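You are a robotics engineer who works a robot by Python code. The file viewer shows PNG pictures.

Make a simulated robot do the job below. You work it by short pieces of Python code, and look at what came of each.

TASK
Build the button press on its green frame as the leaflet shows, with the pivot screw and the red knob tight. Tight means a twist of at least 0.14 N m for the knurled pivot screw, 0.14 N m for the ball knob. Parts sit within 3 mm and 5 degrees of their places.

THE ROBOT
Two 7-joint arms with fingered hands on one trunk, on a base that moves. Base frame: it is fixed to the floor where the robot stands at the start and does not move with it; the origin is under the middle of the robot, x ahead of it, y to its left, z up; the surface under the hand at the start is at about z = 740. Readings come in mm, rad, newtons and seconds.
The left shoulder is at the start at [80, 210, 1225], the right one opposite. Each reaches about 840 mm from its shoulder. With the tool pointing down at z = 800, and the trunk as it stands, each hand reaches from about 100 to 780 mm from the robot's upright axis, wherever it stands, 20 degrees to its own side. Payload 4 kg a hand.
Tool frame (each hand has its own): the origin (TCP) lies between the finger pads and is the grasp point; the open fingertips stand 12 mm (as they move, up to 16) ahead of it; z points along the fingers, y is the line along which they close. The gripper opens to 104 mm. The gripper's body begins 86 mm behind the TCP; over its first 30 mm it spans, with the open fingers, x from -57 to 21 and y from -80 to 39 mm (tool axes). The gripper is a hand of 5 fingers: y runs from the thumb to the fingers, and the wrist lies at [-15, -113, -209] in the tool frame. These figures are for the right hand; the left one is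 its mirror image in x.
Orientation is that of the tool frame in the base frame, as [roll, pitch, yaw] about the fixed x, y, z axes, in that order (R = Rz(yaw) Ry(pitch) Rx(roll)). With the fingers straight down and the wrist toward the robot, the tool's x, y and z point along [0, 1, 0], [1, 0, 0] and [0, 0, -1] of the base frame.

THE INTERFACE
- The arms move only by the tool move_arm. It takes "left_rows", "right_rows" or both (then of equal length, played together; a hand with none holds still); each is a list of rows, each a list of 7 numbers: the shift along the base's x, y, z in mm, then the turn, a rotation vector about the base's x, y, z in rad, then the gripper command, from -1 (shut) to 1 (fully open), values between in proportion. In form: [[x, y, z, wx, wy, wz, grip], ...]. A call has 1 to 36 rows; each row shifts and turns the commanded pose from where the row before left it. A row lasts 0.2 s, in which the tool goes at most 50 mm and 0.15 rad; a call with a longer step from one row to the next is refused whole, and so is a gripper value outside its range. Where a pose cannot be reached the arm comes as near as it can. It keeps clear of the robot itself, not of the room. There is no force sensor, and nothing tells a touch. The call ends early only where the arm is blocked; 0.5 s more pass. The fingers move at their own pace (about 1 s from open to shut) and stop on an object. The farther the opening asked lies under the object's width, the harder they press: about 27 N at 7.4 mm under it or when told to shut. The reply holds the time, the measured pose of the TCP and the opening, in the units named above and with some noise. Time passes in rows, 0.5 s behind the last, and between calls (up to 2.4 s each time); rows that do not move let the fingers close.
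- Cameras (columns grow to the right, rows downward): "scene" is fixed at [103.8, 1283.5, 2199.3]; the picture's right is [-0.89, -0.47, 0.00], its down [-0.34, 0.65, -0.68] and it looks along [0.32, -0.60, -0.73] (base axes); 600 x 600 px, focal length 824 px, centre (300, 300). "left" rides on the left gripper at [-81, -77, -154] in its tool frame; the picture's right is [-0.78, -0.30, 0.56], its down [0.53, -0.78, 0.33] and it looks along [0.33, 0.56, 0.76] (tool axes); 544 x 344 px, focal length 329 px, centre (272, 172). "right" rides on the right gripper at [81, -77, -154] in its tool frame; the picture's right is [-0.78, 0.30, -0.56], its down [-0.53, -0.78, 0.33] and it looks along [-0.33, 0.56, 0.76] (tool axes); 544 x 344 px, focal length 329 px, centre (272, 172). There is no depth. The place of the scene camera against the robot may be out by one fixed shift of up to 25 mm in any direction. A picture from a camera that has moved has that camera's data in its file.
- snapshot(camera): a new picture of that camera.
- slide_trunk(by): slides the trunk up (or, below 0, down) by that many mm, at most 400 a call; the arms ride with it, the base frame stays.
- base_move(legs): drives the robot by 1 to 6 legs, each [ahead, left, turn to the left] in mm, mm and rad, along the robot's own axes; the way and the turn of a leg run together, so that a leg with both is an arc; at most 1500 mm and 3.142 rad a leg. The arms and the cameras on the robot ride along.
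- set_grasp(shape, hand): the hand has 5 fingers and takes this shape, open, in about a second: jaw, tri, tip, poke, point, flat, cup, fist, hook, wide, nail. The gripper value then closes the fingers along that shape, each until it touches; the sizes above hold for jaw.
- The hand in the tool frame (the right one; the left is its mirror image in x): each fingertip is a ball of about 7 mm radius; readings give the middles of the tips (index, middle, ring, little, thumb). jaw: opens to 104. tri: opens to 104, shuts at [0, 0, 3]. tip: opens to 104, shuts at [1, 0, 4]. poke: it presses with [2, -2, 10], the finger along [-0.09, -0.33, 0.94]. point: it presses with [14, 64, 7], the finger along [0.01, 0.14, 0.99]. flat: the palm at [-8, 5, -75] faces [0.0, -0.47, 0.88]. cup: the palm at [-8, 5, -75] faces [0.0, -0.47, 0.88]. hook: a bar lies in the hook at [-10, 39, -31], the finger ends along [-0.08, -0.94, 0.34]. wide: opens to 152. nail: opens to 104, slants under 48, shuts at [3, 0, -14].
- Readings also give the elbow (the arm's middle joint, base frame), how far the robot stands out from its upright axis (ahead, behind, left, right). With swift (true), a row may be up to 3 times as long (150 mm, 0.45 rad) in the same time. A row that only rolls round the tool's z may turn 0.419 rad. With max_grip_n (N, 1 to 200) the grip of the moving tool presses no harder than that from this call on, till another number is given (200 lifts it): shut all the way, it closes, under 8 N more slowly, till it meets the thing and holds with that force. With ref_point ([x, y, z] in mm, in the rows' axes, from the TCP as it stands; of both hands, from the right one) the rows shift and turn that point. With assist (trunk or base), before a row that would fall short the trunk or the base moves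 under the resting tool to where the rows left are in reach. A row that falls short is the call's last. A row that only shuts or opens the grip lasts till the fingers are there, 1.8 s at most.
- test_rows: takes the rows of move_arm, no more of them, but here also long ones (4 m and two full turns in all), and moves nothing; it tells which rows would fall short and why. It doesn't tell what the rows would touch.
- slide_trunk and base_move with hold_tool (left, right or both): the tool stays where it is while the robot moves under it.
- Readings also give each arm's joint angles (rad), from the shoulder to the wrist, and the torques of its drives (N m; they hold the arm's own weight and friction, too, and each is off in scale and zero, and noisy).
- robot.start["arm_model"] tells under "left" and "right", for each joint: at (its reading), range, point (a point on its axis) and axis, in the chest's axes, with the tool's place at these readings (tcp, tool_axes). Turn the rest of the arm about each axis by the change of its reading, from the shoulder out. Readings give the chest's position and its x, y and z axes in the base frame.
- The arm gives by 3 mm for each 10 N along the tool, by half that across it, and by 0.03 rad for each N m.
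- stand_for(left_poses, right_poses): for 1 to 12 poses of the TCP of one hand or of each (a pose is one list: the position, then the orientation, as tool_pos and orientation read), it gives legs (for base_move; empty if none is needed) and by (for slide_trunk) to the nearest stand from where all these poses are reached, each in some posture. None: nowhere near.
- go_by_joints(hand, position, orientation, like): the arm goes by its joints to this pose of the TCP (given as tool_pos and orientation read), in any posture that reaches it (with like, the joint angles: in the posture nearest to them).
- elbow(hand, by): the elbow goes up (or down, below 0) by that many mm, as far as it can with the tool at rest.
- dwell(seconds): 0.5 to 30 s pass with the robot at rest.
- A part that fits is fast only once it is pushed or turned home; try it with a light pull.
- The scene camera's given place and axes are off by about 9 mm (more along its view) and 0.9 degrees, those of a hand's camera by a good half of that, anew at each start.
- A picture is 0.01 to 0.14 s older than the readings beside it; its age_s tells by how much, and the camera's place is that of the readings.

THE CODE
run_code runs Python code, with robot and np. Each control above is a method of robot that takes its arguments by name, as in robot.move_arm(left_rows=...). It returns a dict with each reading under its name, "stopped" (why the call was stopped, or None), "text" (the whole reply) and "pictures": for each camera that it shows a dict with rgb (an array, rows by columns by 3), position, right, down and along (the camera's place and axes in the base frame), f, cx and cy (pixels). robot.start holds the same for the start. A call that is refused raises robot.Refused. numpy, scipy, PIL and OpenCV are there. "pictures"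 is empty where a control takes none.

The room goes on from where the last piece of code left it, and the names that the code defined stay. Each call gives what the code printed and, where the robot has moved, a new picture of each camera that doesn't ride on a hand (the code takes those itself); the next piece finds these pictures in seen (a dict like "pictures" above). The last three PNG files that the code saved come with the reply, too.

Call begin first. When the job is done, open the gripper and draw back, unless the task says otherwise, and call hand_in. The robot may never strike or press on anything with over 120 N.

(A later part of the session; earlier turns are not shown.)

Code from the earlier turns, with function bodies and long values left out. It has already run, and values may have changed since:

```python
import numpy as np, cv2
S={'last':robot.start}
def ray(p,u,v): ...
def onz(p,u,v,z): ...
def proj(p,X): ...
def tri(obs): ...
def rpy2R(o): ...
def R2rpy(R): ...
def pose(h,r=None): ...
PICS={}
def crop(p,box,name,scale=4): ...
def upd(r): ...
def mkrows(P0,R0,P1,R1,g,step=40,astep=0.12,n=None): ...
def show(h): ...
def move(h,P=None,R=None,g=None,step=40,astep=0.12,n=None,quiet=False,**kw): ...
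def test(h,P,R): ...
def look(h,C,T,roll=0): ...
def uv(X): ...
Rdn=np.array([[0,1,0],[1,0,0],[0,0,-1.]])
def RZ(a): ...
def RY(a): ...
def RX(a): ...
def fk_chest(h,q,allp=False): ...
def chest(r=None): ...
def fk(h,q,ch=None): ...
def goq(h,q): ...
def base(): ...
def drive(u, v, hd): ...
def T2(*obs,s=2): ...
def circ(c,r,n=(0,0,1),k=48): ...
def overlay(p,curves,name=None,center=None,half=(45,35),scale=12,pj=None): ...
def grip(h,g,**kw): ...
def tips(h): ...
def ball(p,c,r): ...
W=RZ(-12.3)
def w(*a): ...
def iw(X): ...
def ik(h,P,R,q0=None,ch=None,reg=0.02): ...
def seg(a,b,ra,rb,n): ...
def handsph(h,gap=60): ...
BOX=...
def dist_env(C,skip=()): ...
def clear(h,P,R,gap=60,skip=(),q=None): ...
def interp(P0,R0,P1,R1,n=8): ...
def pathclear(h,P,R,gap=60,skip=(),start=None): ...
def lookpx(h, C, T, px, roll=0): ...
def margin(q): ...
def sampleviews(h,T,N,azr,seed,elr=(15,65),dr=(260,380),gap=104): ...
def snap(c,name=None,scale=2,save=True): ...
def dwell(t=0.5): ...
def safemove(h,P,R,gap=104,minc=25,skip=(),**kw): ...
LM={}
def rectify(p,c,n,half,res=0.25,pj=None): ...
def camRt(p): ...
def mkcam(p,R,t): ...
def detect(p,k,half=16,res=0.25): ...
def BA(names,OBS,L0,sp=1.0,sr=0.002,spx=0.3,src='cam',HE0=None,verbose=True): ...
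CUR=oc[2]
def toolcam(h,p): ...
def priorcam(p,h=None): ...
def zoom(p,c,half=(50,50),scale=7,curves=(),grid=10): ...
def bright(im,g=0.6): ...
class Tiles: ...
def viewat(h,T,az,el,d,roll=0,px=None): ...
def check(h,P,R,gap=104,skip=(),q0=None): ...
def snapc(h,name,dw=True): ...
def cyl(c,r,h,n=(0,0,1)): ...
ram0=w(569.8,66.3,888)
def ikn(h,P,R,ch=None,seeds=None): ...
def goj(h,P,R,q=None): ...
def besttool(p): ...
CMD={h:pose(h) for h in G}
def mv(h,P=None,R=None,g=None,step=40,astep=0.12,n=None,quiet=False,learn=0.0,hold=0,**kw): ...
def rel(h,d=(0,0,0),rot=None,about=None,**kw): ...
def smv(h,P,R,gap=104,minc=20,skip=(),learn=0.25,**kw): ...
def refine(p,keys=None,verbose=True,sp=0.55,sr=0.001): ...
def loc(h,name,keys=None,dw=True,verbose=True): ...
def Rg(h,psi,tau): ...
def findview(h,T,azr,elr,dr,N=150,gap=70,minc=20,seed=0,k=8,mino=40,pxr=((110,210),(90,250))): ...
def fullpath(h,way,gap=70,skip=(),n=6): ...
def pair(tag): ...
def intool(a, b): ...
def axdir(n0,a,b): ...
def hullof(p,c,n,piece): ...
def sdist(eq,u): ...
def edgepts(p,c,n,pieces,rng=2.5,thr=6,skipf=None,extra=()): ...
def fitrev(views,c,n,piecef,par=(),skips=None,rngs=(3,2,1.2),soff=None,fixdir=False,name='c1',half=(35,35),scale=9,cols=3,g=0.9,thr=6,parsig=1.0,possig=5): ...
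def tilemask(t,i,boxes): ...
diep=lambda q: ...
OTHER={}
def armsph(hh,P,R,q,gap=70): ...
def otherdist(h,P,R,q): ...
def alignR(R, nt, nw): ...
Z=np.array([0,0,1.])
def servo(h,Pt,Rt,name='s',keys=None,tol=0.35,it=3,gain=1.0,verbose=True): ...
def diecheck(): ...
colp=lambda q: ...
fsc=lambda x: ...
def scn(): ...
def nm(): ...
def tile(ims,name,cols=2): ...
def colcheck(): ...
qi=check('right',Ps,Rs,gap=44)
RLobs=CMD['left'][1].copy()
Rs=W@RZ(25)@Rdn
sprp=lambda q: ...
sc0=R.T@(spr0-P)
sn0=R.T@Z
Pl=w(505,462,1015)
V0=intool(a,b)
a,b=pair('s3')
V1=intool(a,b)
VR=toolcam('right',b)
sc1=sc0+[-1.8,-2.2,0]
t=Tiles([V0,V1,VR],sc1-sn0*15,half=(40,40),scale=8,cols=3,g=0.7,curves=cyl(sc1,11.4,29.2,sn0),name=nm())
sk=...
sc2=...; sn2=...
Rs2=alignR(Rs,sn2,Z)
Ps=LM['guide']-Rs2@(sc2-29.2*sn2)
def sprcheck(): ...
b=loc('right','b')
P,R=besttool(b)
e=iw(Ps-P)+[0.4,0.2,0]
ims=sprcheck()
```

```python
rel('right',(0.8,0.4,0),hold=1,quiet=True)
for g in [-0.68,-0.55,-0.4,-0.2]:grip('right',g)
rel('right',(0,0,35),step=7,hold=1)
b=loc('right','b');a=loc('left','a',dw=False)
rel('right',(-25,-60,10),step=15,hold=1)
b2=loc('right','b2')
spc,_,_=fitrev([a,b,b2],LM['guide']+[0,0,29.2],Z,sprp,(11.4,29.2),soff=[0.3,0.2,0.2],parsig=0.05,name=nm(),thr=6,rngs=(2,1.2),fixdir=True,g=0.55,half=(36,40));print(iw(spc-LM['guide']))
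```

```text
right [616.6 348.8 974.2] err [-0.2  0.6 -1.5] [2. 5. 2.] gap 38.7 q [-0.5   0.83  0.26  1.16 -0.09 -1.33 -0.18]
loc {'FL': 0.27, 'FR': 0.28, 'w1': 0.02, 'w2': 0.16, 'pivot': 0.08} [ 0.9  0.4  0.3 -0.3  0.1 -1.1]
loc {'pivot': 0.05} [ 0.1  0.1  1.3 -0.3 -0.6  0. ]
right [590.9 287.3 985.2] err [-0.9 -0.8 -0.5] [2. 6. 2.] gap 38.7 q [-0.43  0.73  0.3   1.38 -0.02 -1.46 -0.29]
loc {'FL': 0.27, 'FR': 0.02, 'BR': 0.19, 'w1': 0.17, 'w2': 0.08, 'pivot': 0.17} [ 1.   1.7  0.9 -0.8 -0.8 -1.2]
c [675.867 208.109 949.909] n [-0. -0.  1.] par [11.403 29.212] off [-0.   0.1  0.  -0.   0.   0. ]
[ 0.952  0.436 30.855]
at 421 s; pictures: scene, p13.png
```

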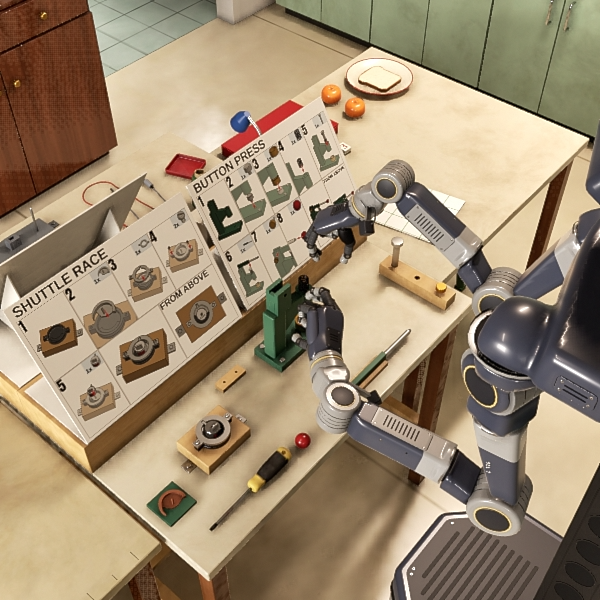

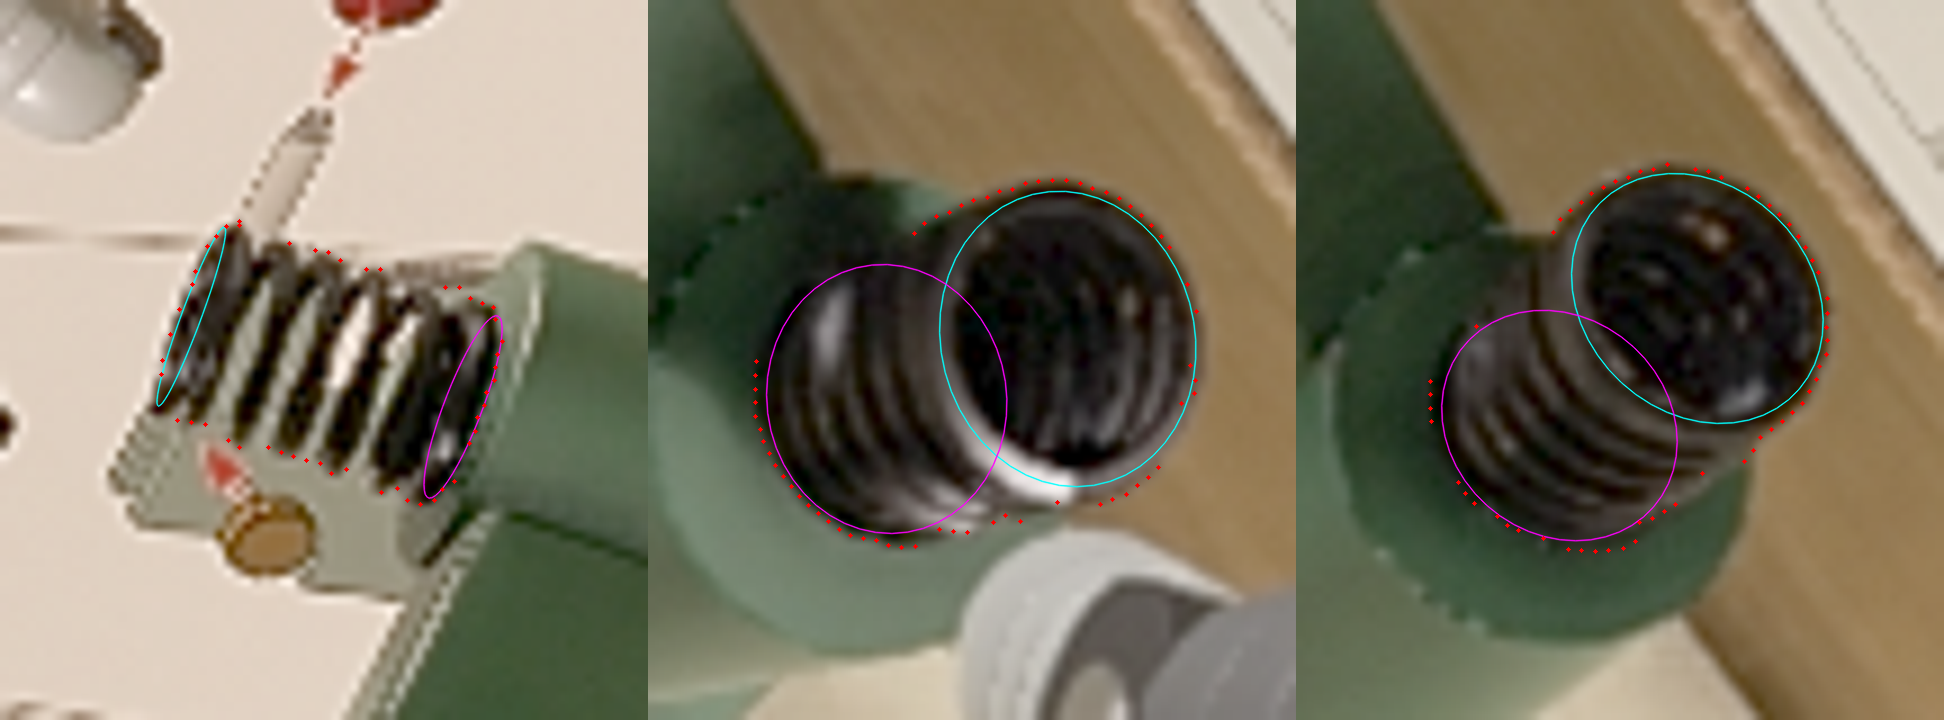

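```python
del BOX['spring'];BOX['spring']=([603,335,919],[627,360,951])
grip('right',-0.05)
Rr=W@RZ(10)@Rdn
check('right',ram0,Rr,gap=50,skip=('ram',))
smv('right',w(560,150,990),Rr,gap=50)
smv('right',ram0+[0,0,25],Rr,gap=50,minc=10)
p=loc('right','r0');P,R=besttool(p);print(iw(P-CMD['right'][0]))
ramp=lambda q:[[(0,q[0]-0.8),(0.8,q[0]),(q[2],q[0])],[(q[2],q[1]),(76,q[1])]]
views=[p]+[CUR[n] for n in ['rk0','rk1','rk3','rk4']]
sks=[(lambda u,pp=pp:np.linalg.norm(u-proj(pp,ram0-[0,0,78]))<14) for pp in views]
rc,rn,rpar=fitrev(views,ram0,Z,ramp,(14,7.8,10),skips=sks,soff=[0.3]+[0.7]*4,name=nm(),half=(45,60),scale=6,thr=4);print(iw(rc),iw(rn))
```

```text
[570.  66. 888.] ik 0.0 0.0 [-0.12  0.49  0.49  1.42  0.11 -1.29 -0.56] mg 0.71 (67.5, 'rack') path (50.8, 'spring') other 268
right [560.8 146.8 990. ] err [ 0.8 -3.2  0. ] [3. 1. 4.] gap 47.4 q [-0.28  0.59  0.41  1.64 -0.04 -1.57 -0.33]
right [570.9  64.8 911.7] err [ 1.1 -1.5 -1.3] [6. 3. 5.] gap 47.4 q [-0.1   0.52  0.49  1.46  0.1  -1.37 -0.56]
no landmarks
[ 0.215 -1.679 -0.702]
c [570.459 -56.517 889.302] n [ 0.003 -0.004  1.   ] par [13.746  7.792 10.02 ] off [-0.2  0.1  0.1  0.1  1.4 -0.5 -0.2 -0.9 -0.4 -0.1]
[569.404  66.305 889.302] [ 0.004 -0.003  1.   ]
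at 425 s; pictures: scene, p14.png
```

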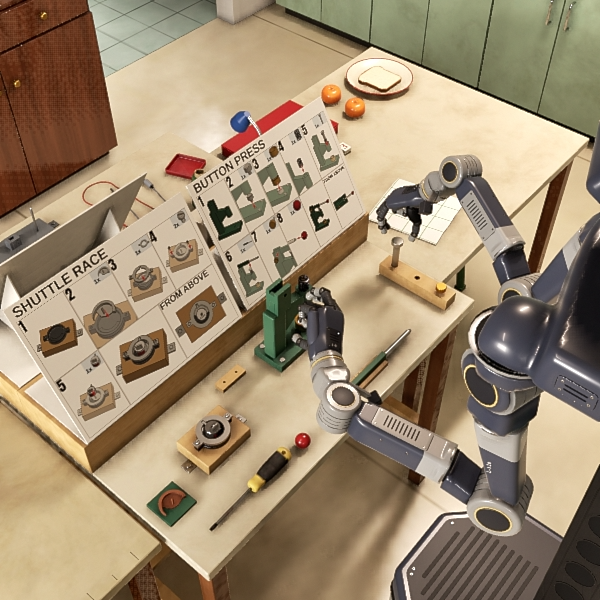

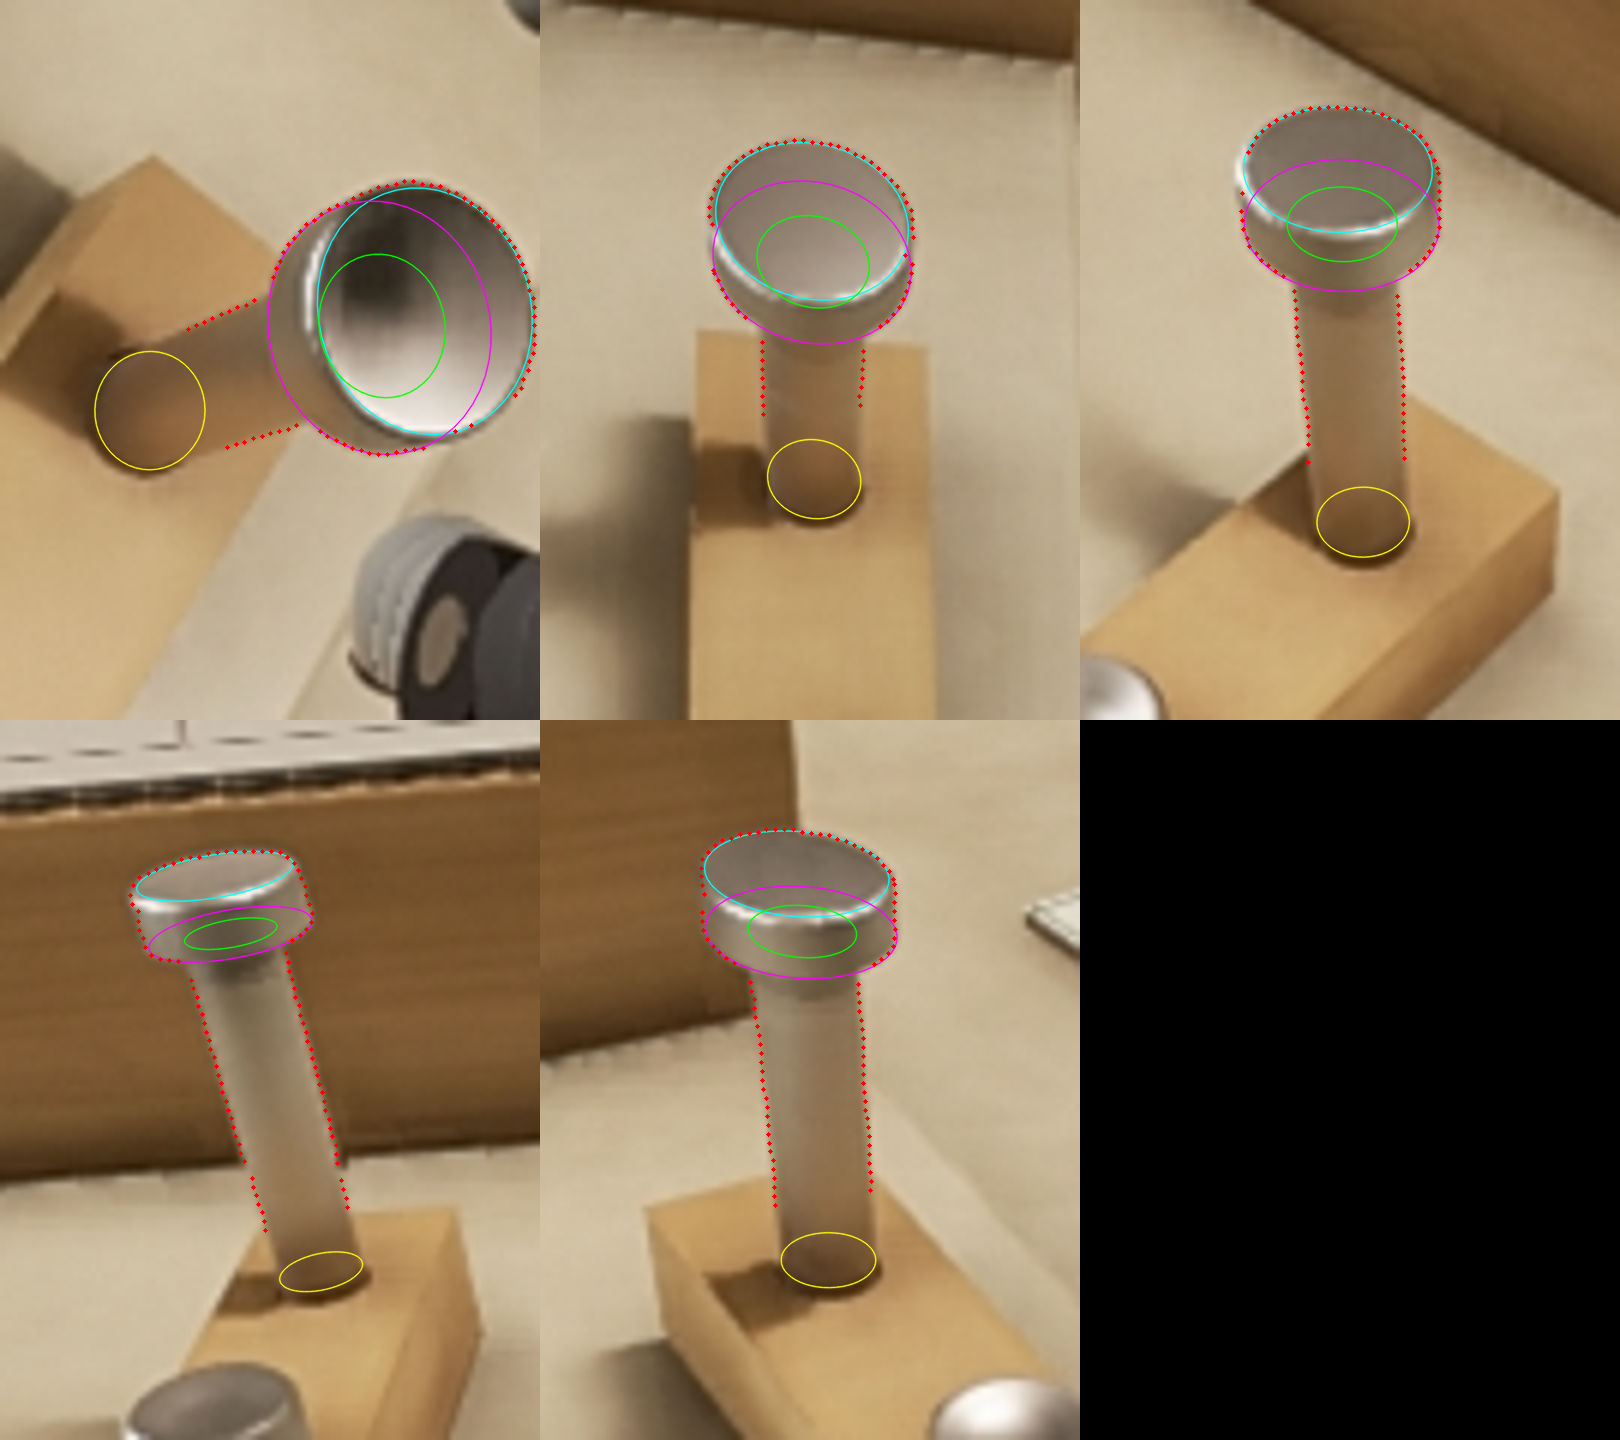

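```python
ram0=rc.copy()
Pr=ram0+[0,0,-1.8]-Rr@[-0.5,-1.0,0]
mv('right',Pr+w(-0.2,1.2,0.5),Rr,step=7,hold=1)
p=loc('right','a');P,R=besttool(p);print(R.T@(ram0-P))
grip('right',-1,max_grip_n=12);dwell(1.0)
p=loc('right','a');P,R=besttool(p);print(S['last']['right_finger_gap'],tips('right')[[0,1,4]])
rc0=R.T@(ram0-P);rn0=R.T@Z;print(rc0,rn0)
i1=overlay(p,cyl(ram0,13.75,10)+cyl(ram0-[0,0,10],7.8,70),center=proj(p,ram0-[0,0,30]),half=(65,45),scale=7)
rel('right',(0,0,32),step=4)
rel('right',(0,0,25),step=10,hold=1)
b=loc('right','b');VR=toolcam('right',b);print(S['last']['right_finger_gap'])
tile([i1,overlay(VR,cyl(rc0,13.75,10,rn0)+cyl(rc0-10*rn0,7.8,90,rn0),center=proj(VR,rc0-30*rn0),half=(65,45),scale=7)],nm())
```

```text
right [568.5  67.3 888.6] err [-1.6 -0.9  0.6] [ 0. -2. -4.] gap 47.4 q [-0.12  0.48  0.49  1.43  0.11 -1.3  -0.56]
no landmarks
[-1.545  0.747 -0.652]
no landmarks
19.1 [[  9.   14.6   4.2]
 [ -9.   18.    4.3]
 [  0.3 -16.7   3.1]]
[-1.505  0.748 -0.809] [ 0.002  0.    -1.   ]
right [570.6  68.3 920.3] err [0.5 0.2 0.3] [ 1.  1. -2.] gap 18.7 q [-0.14  0.53  0.51  1.48  0.08 -1.39 -0.55]
right [570.4  67.4 945.4] err [ 0.3 -0.8  0.4] [-0.  2. -4.] gap 18.7 q [-0.13  0.57  0.5   1.52  0.06 -1.46 -0.54]
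no landmarks
18.7
at 433 s; pictures: scene, p15.png
```

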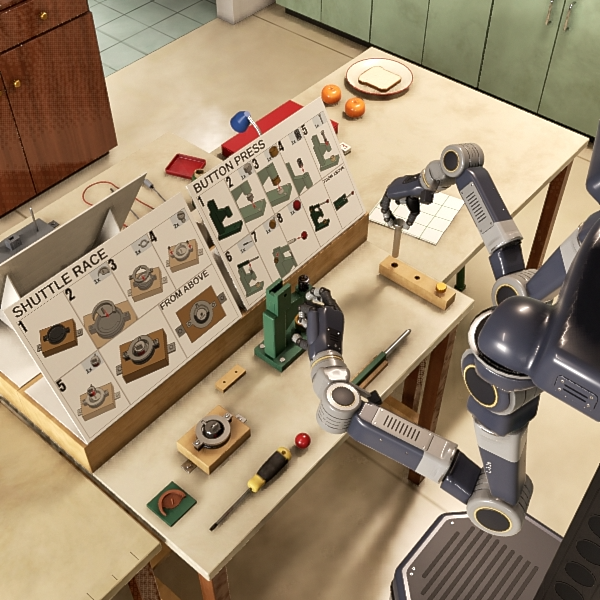

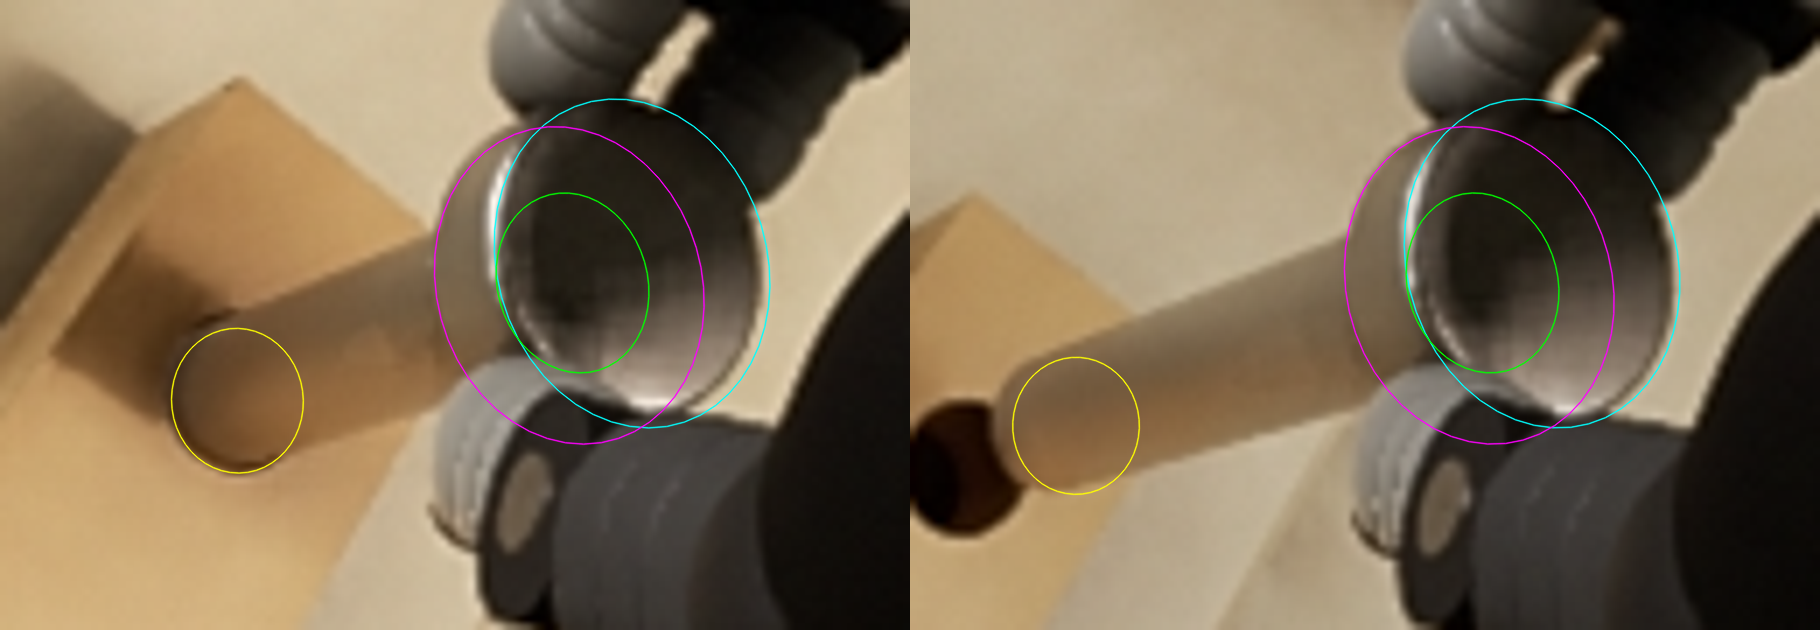

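```python
Rr2=W@RZ(20)@Rdn
check('right',LM['guide']+[0,0,145],Rr2,gap=25)
del BOX['ram']
smv('right',w(570,150,1030),Rr,gap=25,step=20)
smv('right',w(600,290,1040),Rr2,gap=25,step=20)
a,b=pair('r2');V0=intool(a,b)
if smv('right',w(600,290,1040),RZ(55)@Rr2,gap=25,astep=0.08):
    a,b=pair('r3');V1=intool(a,b)
VR=toolcam('right',b)
t=Tiles([V0,V1,VR],rc0-rn0*55,half=(75,55),scale=6,cols=2,g=0.7,curves=cyl(rc0,13.75,10,rn0)+cyl(rc0-10*rn0,7.8,96,rn0),name=nm())
```

```text
[ 615.  347. 1064.] ik 0.0 0.0 [-0.53  0.98  0.26  1.21 -0.19 -1.52 -0.1 ] mg 0.48 (76.1, 'cheek') path (61.9, 'ram') other 112
right [ 571.1  150.7 1030.4] err [1.1 0.7 0.4] [-1.  1. -2.] gap 18.7 q [-0.27  0.71  0.39  1.63 -0.08 -1.67 -0.32]
right [ 600.4  290.5 1038.4] err [ 0.4  0.5 -1.6] [-3. -0. -0.] gap 18.7 q [-0.45  0.85  0.29  1.38 -0.12 -1.56 -0.2 ]
right [ 600.1  292.2 1039.4] err [ 0.1  2.2 -0.6] [-3.  3. -0.] gap 18.3 q [-0.24  1.05  0.26  0.99  0.39 -1.77 -1.1 ]
at 441 s; pictures: scene, p16.png
```

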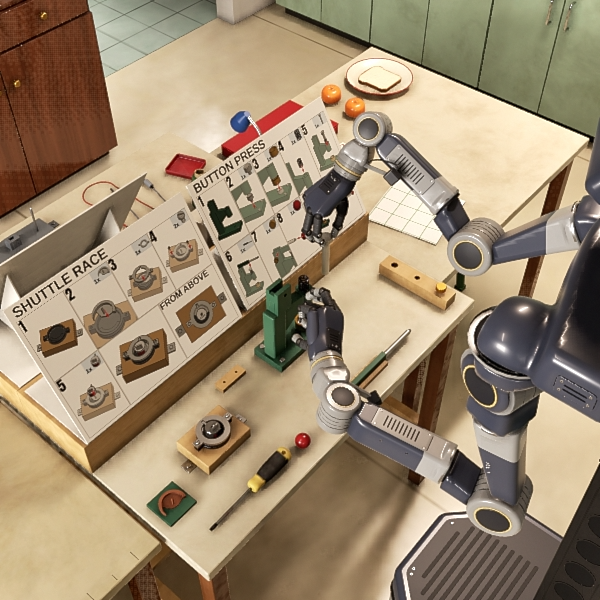

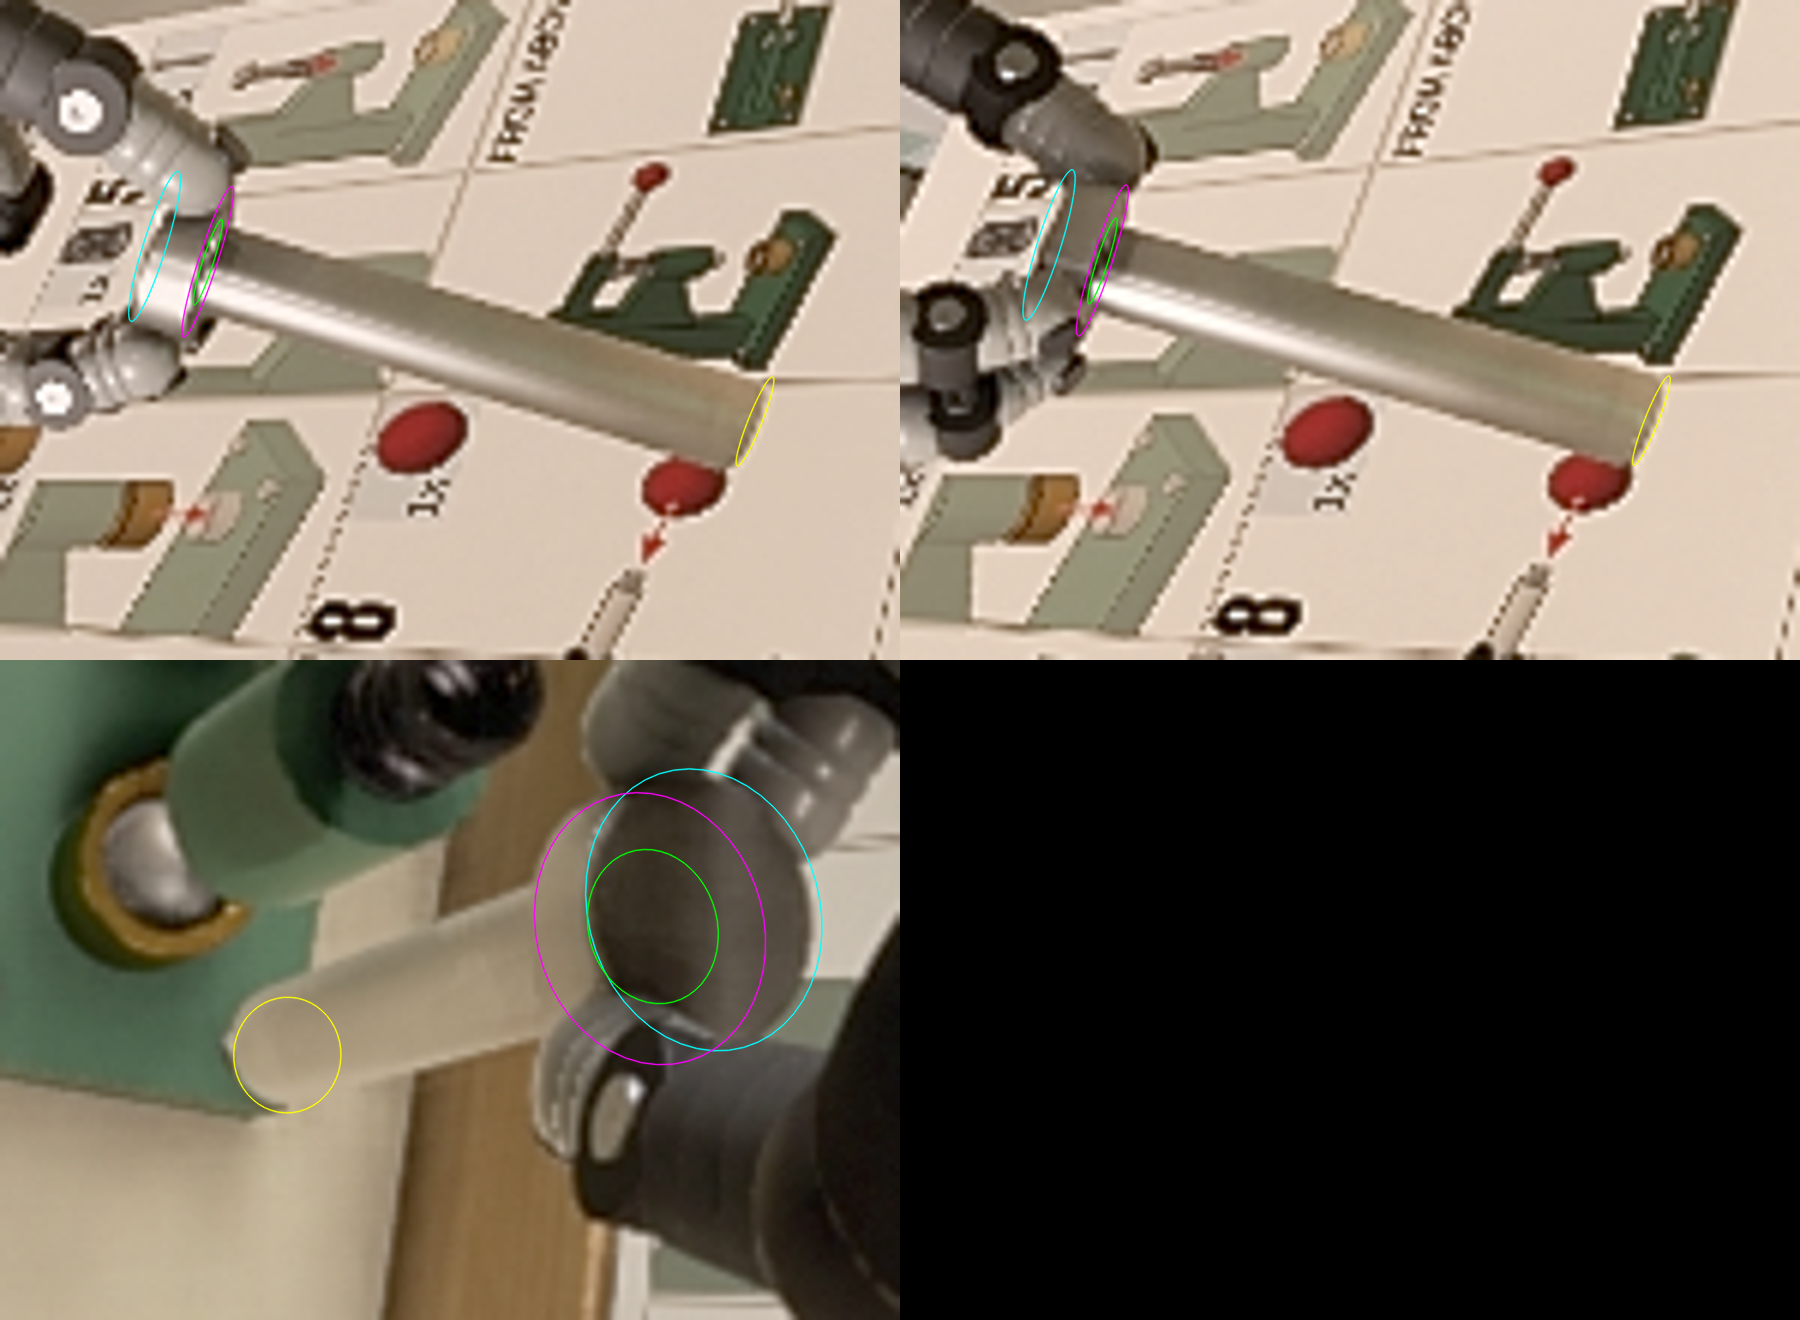

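```python
ramp2=lambda q:[[(0,12.95),(0.8,13.75),(10,13.75)],[(10,q[0]),(q[1]-1.2,q[0]),(q[1],q[0]-1.2)]]
sk=[tilemask(t,0,[(0,0,240,660)]),tilemask(t,1,[(900,0,1140,660)]),tilemask(t,2,[(600,660,900,860),(530,990,900,1320)])]
rc1,rn1,rpar=fitrev([V0,V1,VR],rc0,rn0,ramp2,(7.8,106),skips=sk,soff=[0.6,0.6,0.05],name=nm(),half=(75,55),scale=6,cols=2,thr=4,rngs=(2,1.2))
rtip=rc1-rpar[1]*rn1;print(rtip)
Rr3=alignR(Rr2,rn1,Z);Pr=LM['guide']-Rr3@rtip+w(0.4,0.2,0)
smv('right',w(600,290,1062),Rr3,gap=25,astep=0.08)
mv('right',Pr+[0,0,42],Rr3,step=10,hold=2,learn=0.3)
mv('right',Pr+[0,0,35],Rr3,step=3,hold=2)
def ramcheck(zc=30):
    b=loc('right','b');a=loc('left','a',dw=False);P,R=besttool(b)
    print('tip-guide',iw(P+R@rtip-LM['guide']).round(2),'axis',(iw(R@rn1)*1000).round(0)[:2],'cmd',iw(P-CMD['right'][0]).round(1),S['last']['right_finger_gap'])
    cur=[circ(P+R@rtip,7.8,R@rn1),circ(P+R@(rtip+30*rn1),7.8,R@rn1),circ(LM['guide'],18.2),circ(spc,11.4)]
    return [overlay(dict(p,rgb=bright(p['rgb'],0.7)),cur,center=proj(p,LM['guide']+[0,0,zc]),half=(45,38),scale=9) for p in (a,b)]
tile(ramcheck(),nm())
```

```text
c [-1.623  1.409  0.288] n [-0.012  0.002 -1.   ] par [  7.958 104.577] off [-0.2  0.3 -0.3  0.5 -0.   0. ]
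[ -0.398   1.214 104.857]
right [ 600.1  290.4 1061.7] err [ 0.1  0.4 -0.3] [ 1. -5. -4.] gap 18.3 q [-0.44  0.89  0.26  1.4  -0.13 -1.61 -0.18]
right [ 613.1  352.1 1065.5] err [-0.5  4.  -0.4] [-3. -1. -2.] gap 18.3 q [-0.52  0.98  0.21  1.23 -0.18 -1.53 -0.07]
right [ 614.2  346.5 1058.7] err [ 0.6 -1.6 -0.2] [-3. -1. -4.] gap 18.3 q [-0.51  0.96  0.21  1.24 -0.18 -1.52 -0.07]
loc {'FL': 0.3, 'FR': 0.17, 'w1': 0.08, 'w2': 0.1, 'pivot': 0.1} [-0.2  1.8  0.1  0.4 -0.1 -0.8]
loc {'pivot': 0.04} [ 0.2  0.3  1.2 -0.3 -0.6  0.2]
tip-guide [ 0.19 -0.25 34.62] axis [-2.  2.] cmd [-0.4 -0.3 -0.4] 18.3
at 448 s; pictures: scene, p17.png, p18.png
```

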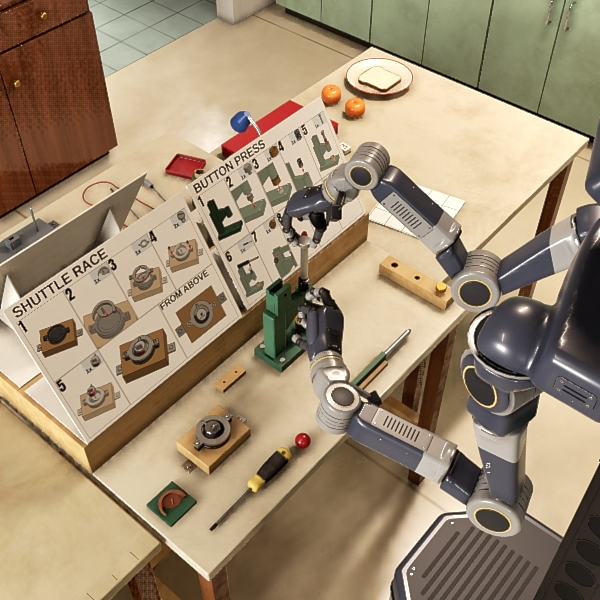

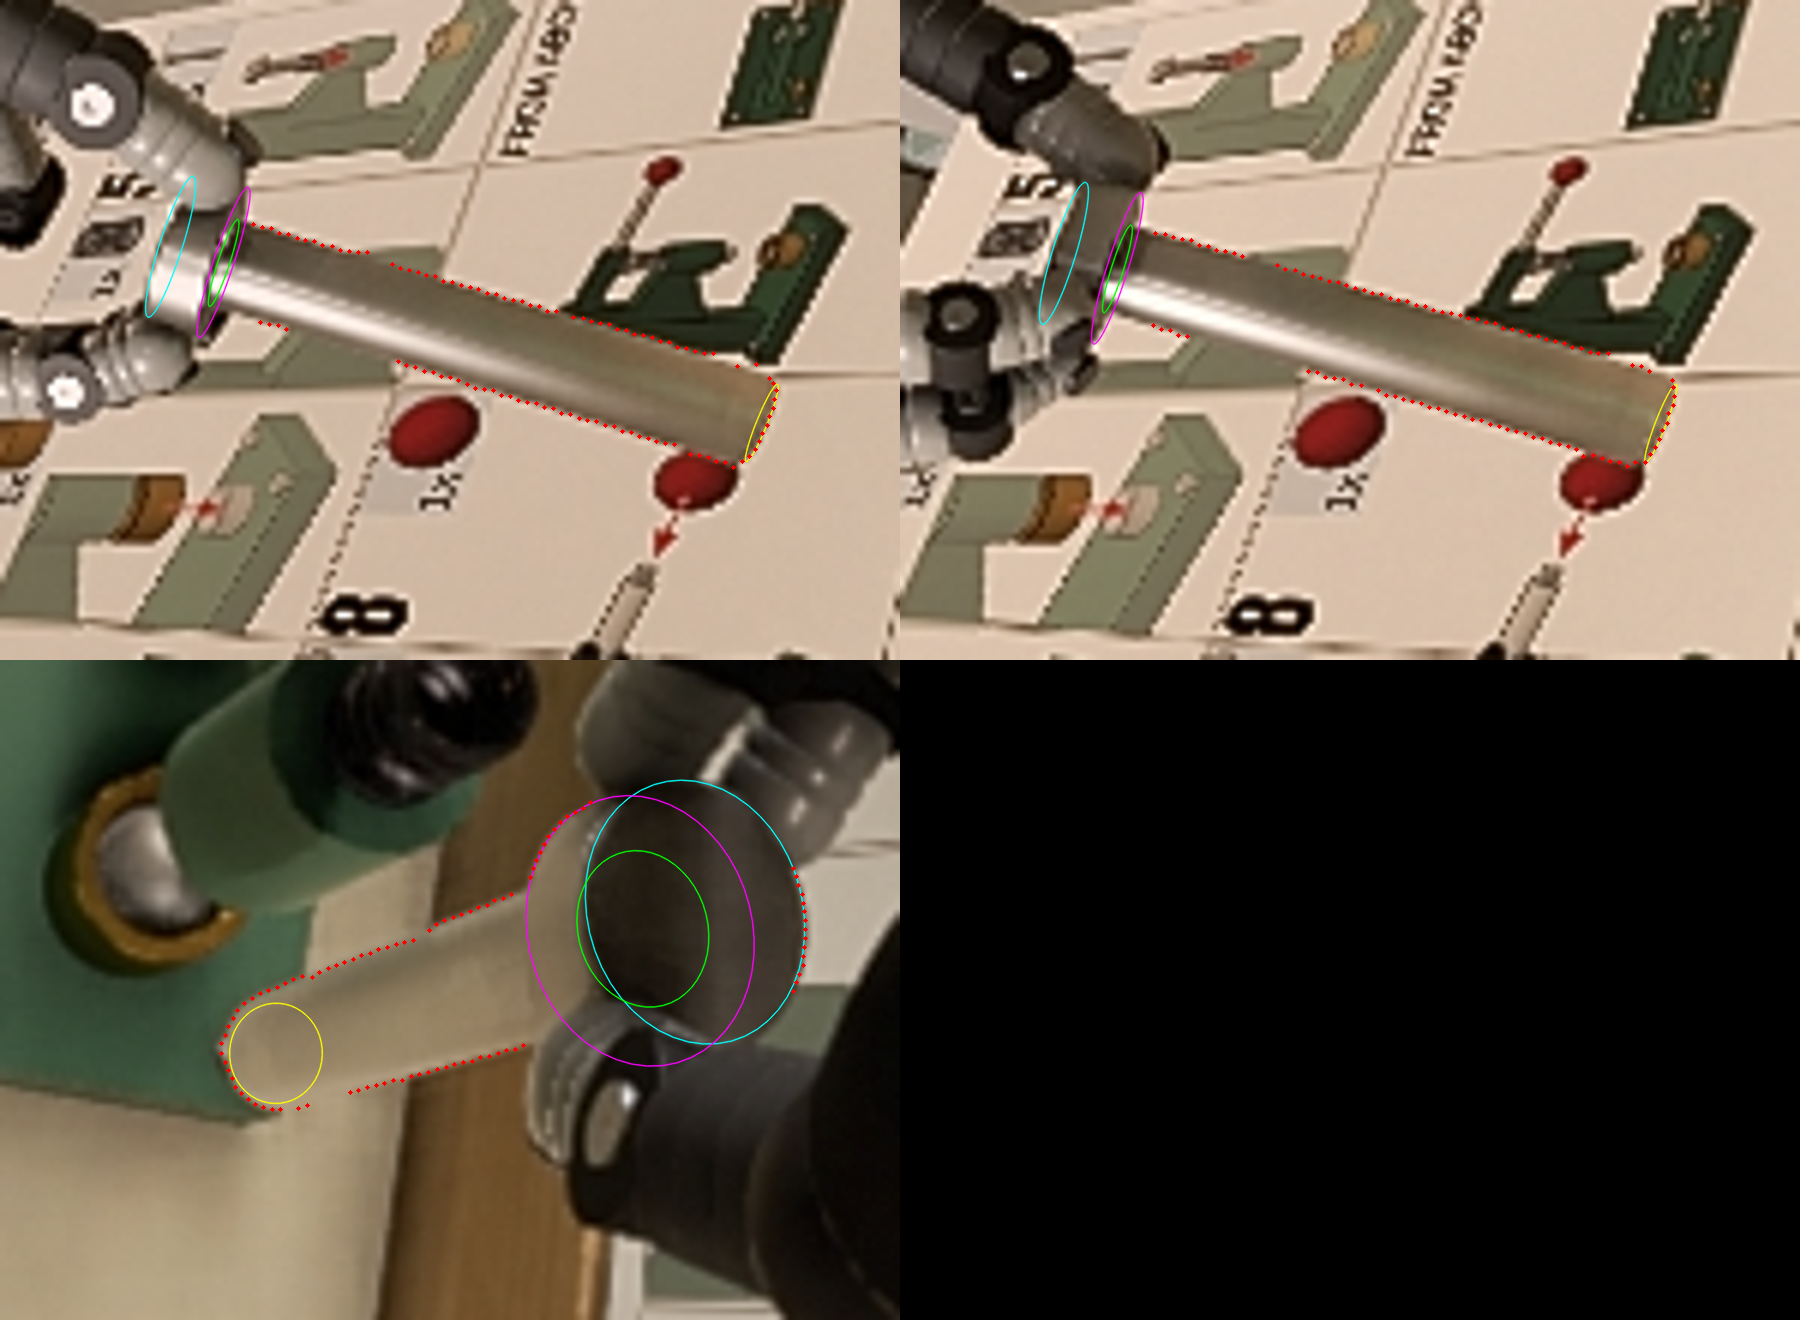

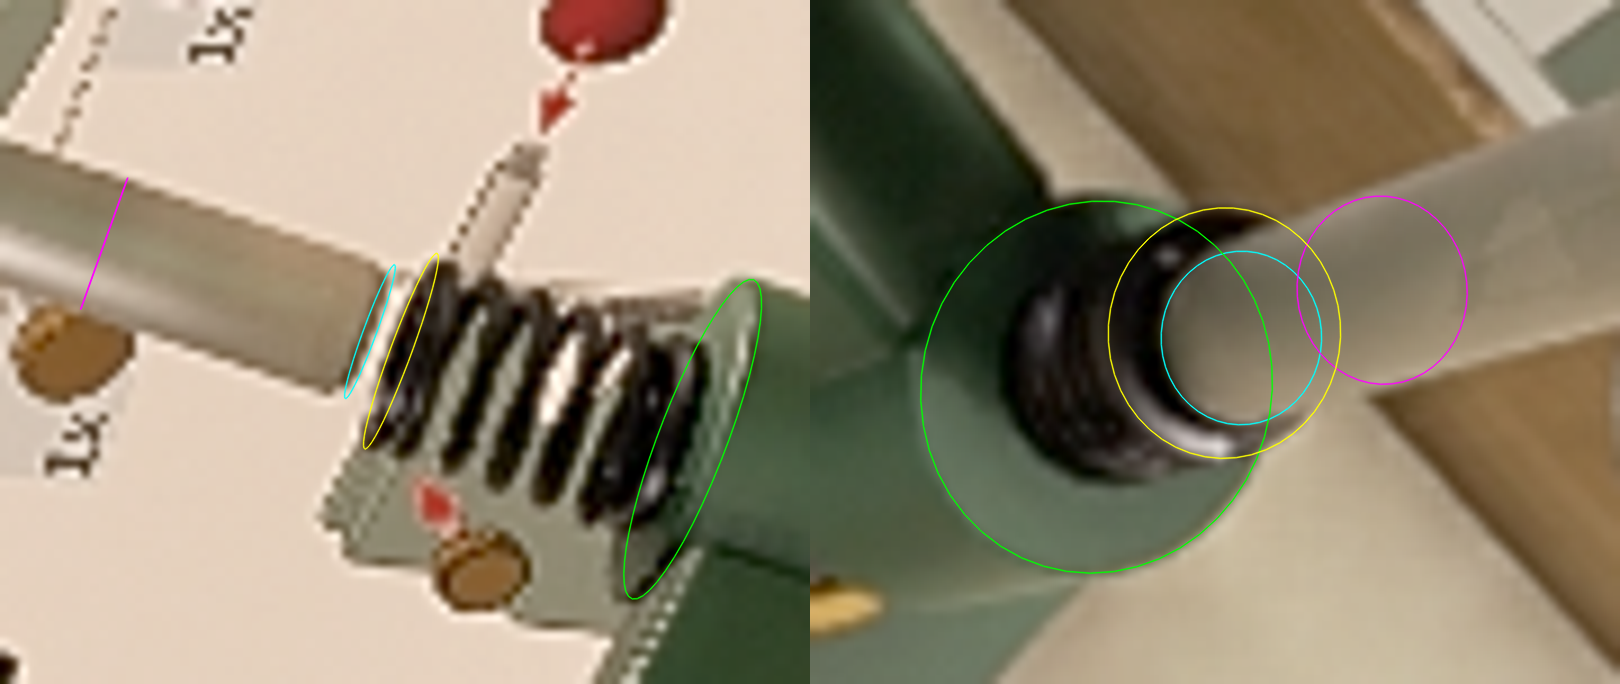

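```python
rel('right',(0.3,0.5,-10),step=2,hold=1,quiet=True);ims=ramcheck(20)
rel('right',(-0.2,-0.2,-21),step=3,hold=1,quiet=True);ims+=ramcheck(20)
tile(ims,nm())
```

```text
loc {'FL': 0.32, 'FR': 0.16, 'w1': 0.01, 'w2': 0.11, 'pivot': 0.05} [ 0.4  0.9  0.6  0.6 -0.  -0.6]
loc {'pivot': 0.04} [ 0.3  0.3  1.2 -0.3 -0.6  0.2]
tip-guide [ 1.1   0.31 23.9 ] axis [-2.  2.] cmd [ 0.2 -0.2 -1.1] 18.3
loc {'FL': 0.29, 'FR': 0.17, 'w1': 0.09, 'w2': 0.13, 'pivot': 0.04} [ 1.4  0.1  1.3  0.3 -1.1 -1.1]
loc {'pivot': 0.04} [ 0.3  0.4  1.2 -0.3 -0.6  0.3]
tip-guide [0.74 0.24 2.86] axis [-2.  2.] cmd [ 0.  -0.1 -1.1] 18.3
at 452 s; pictures: scene, p19.png
```

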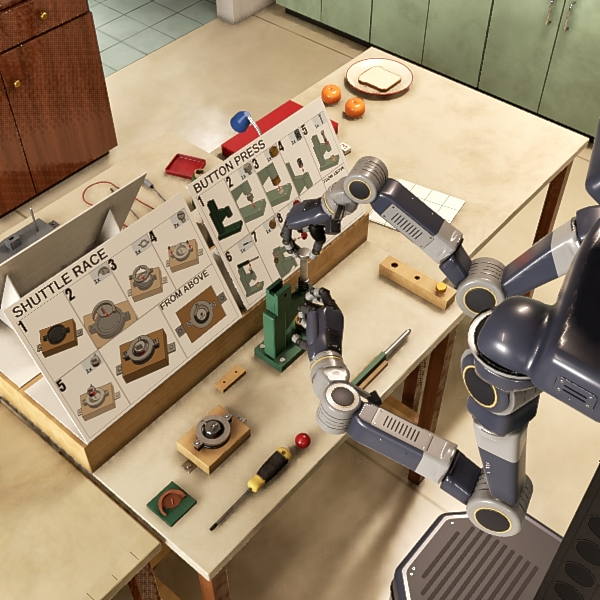

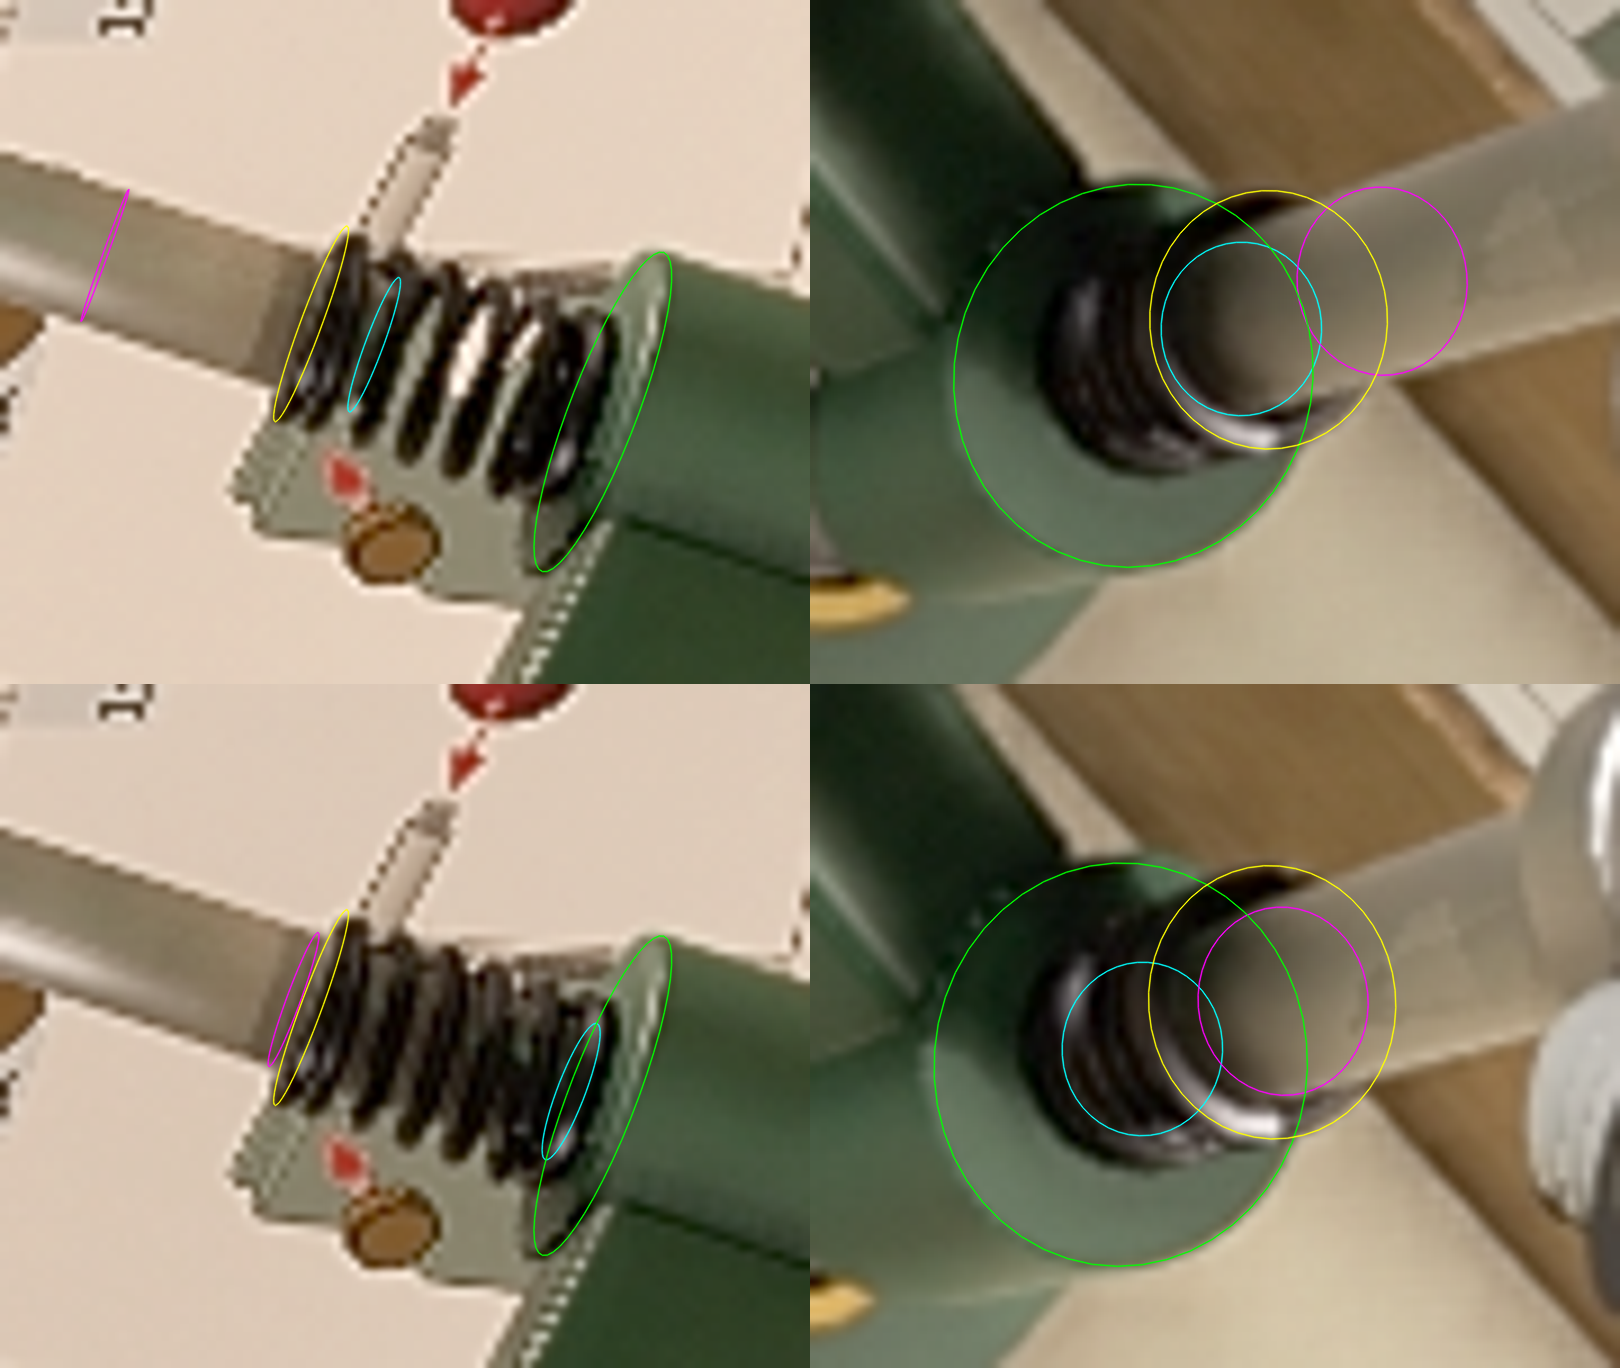

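```python
ref=PICS['b']['rgb'].copy()
def inhand(h,name,ref,box):
    x0,y0,x1,y1=box;g=lambda im:cv2.GaussianBlur(cv2.cvtColor(im,cv2.COLOR_RGB2GRAY).astype(np.float32),(0,0),0.8)
    c=cv2.matchTemplate(g(PICS[name]['rgb'])[y0-10:y1+10,x0-10:x1+10],g(ref)[y0:y1,x0:x1],cv2.TM_CCOEFF_NORMED);i,j=np.unravel_index(c.argmax(),c.shape);return j-10,i-10,round(float(c.max()),2)
def headview():
    VR=toolcam('right',PICS['b']);return overlay(VR,cyl(rc1,13.75,10,rn1),half=(45,38),scale=9)
ims=[]
rel('right',(-0.6,-0.2,-7),step=1.2,hold=1,quiet=True);ims+=[ramcheck(20)[0],headview()]
rel('right',(0,0,-8),step=2,hold=1,quiet=True);ims+=[ramcheck(20)[0],headview()]
tile(ims,nm())
```

```text
loc {'FL': 0.3, 'FR': 0.22, 'w1': 0.04, 'w2': 0.15, 'pivot': 0.1} [ 0.4  2.2  0.6  0.7  0.1 -0.5]
loc {'pivot': 0.04} [ 0.2  0.3  1.2 -0.3 -0.5  0.2]
tip-guide [ 1.05  0.1  -3.43] axis [-2.  2.] cmd [ 1.  -0.  -0.4] 18.3
loc {'FL': 0.3, 'FR': 0.1, 'w1': 0.02, 'w2': 0.1, 'pivot': 0.07} [ 0.5  1.7  0.4  0.5 -0.1 -0.3]
loc {'pivot': 0.04} [ 0.2  0.3  1.1 -0.3 -0.5  0.2]
tip-guide [  0.21   0.69 -11.39] axis [-1.  2.] cmd [ 0.2  0.6 -0.4] 18.3
at 456 s; pictures: scene, p20.png
```

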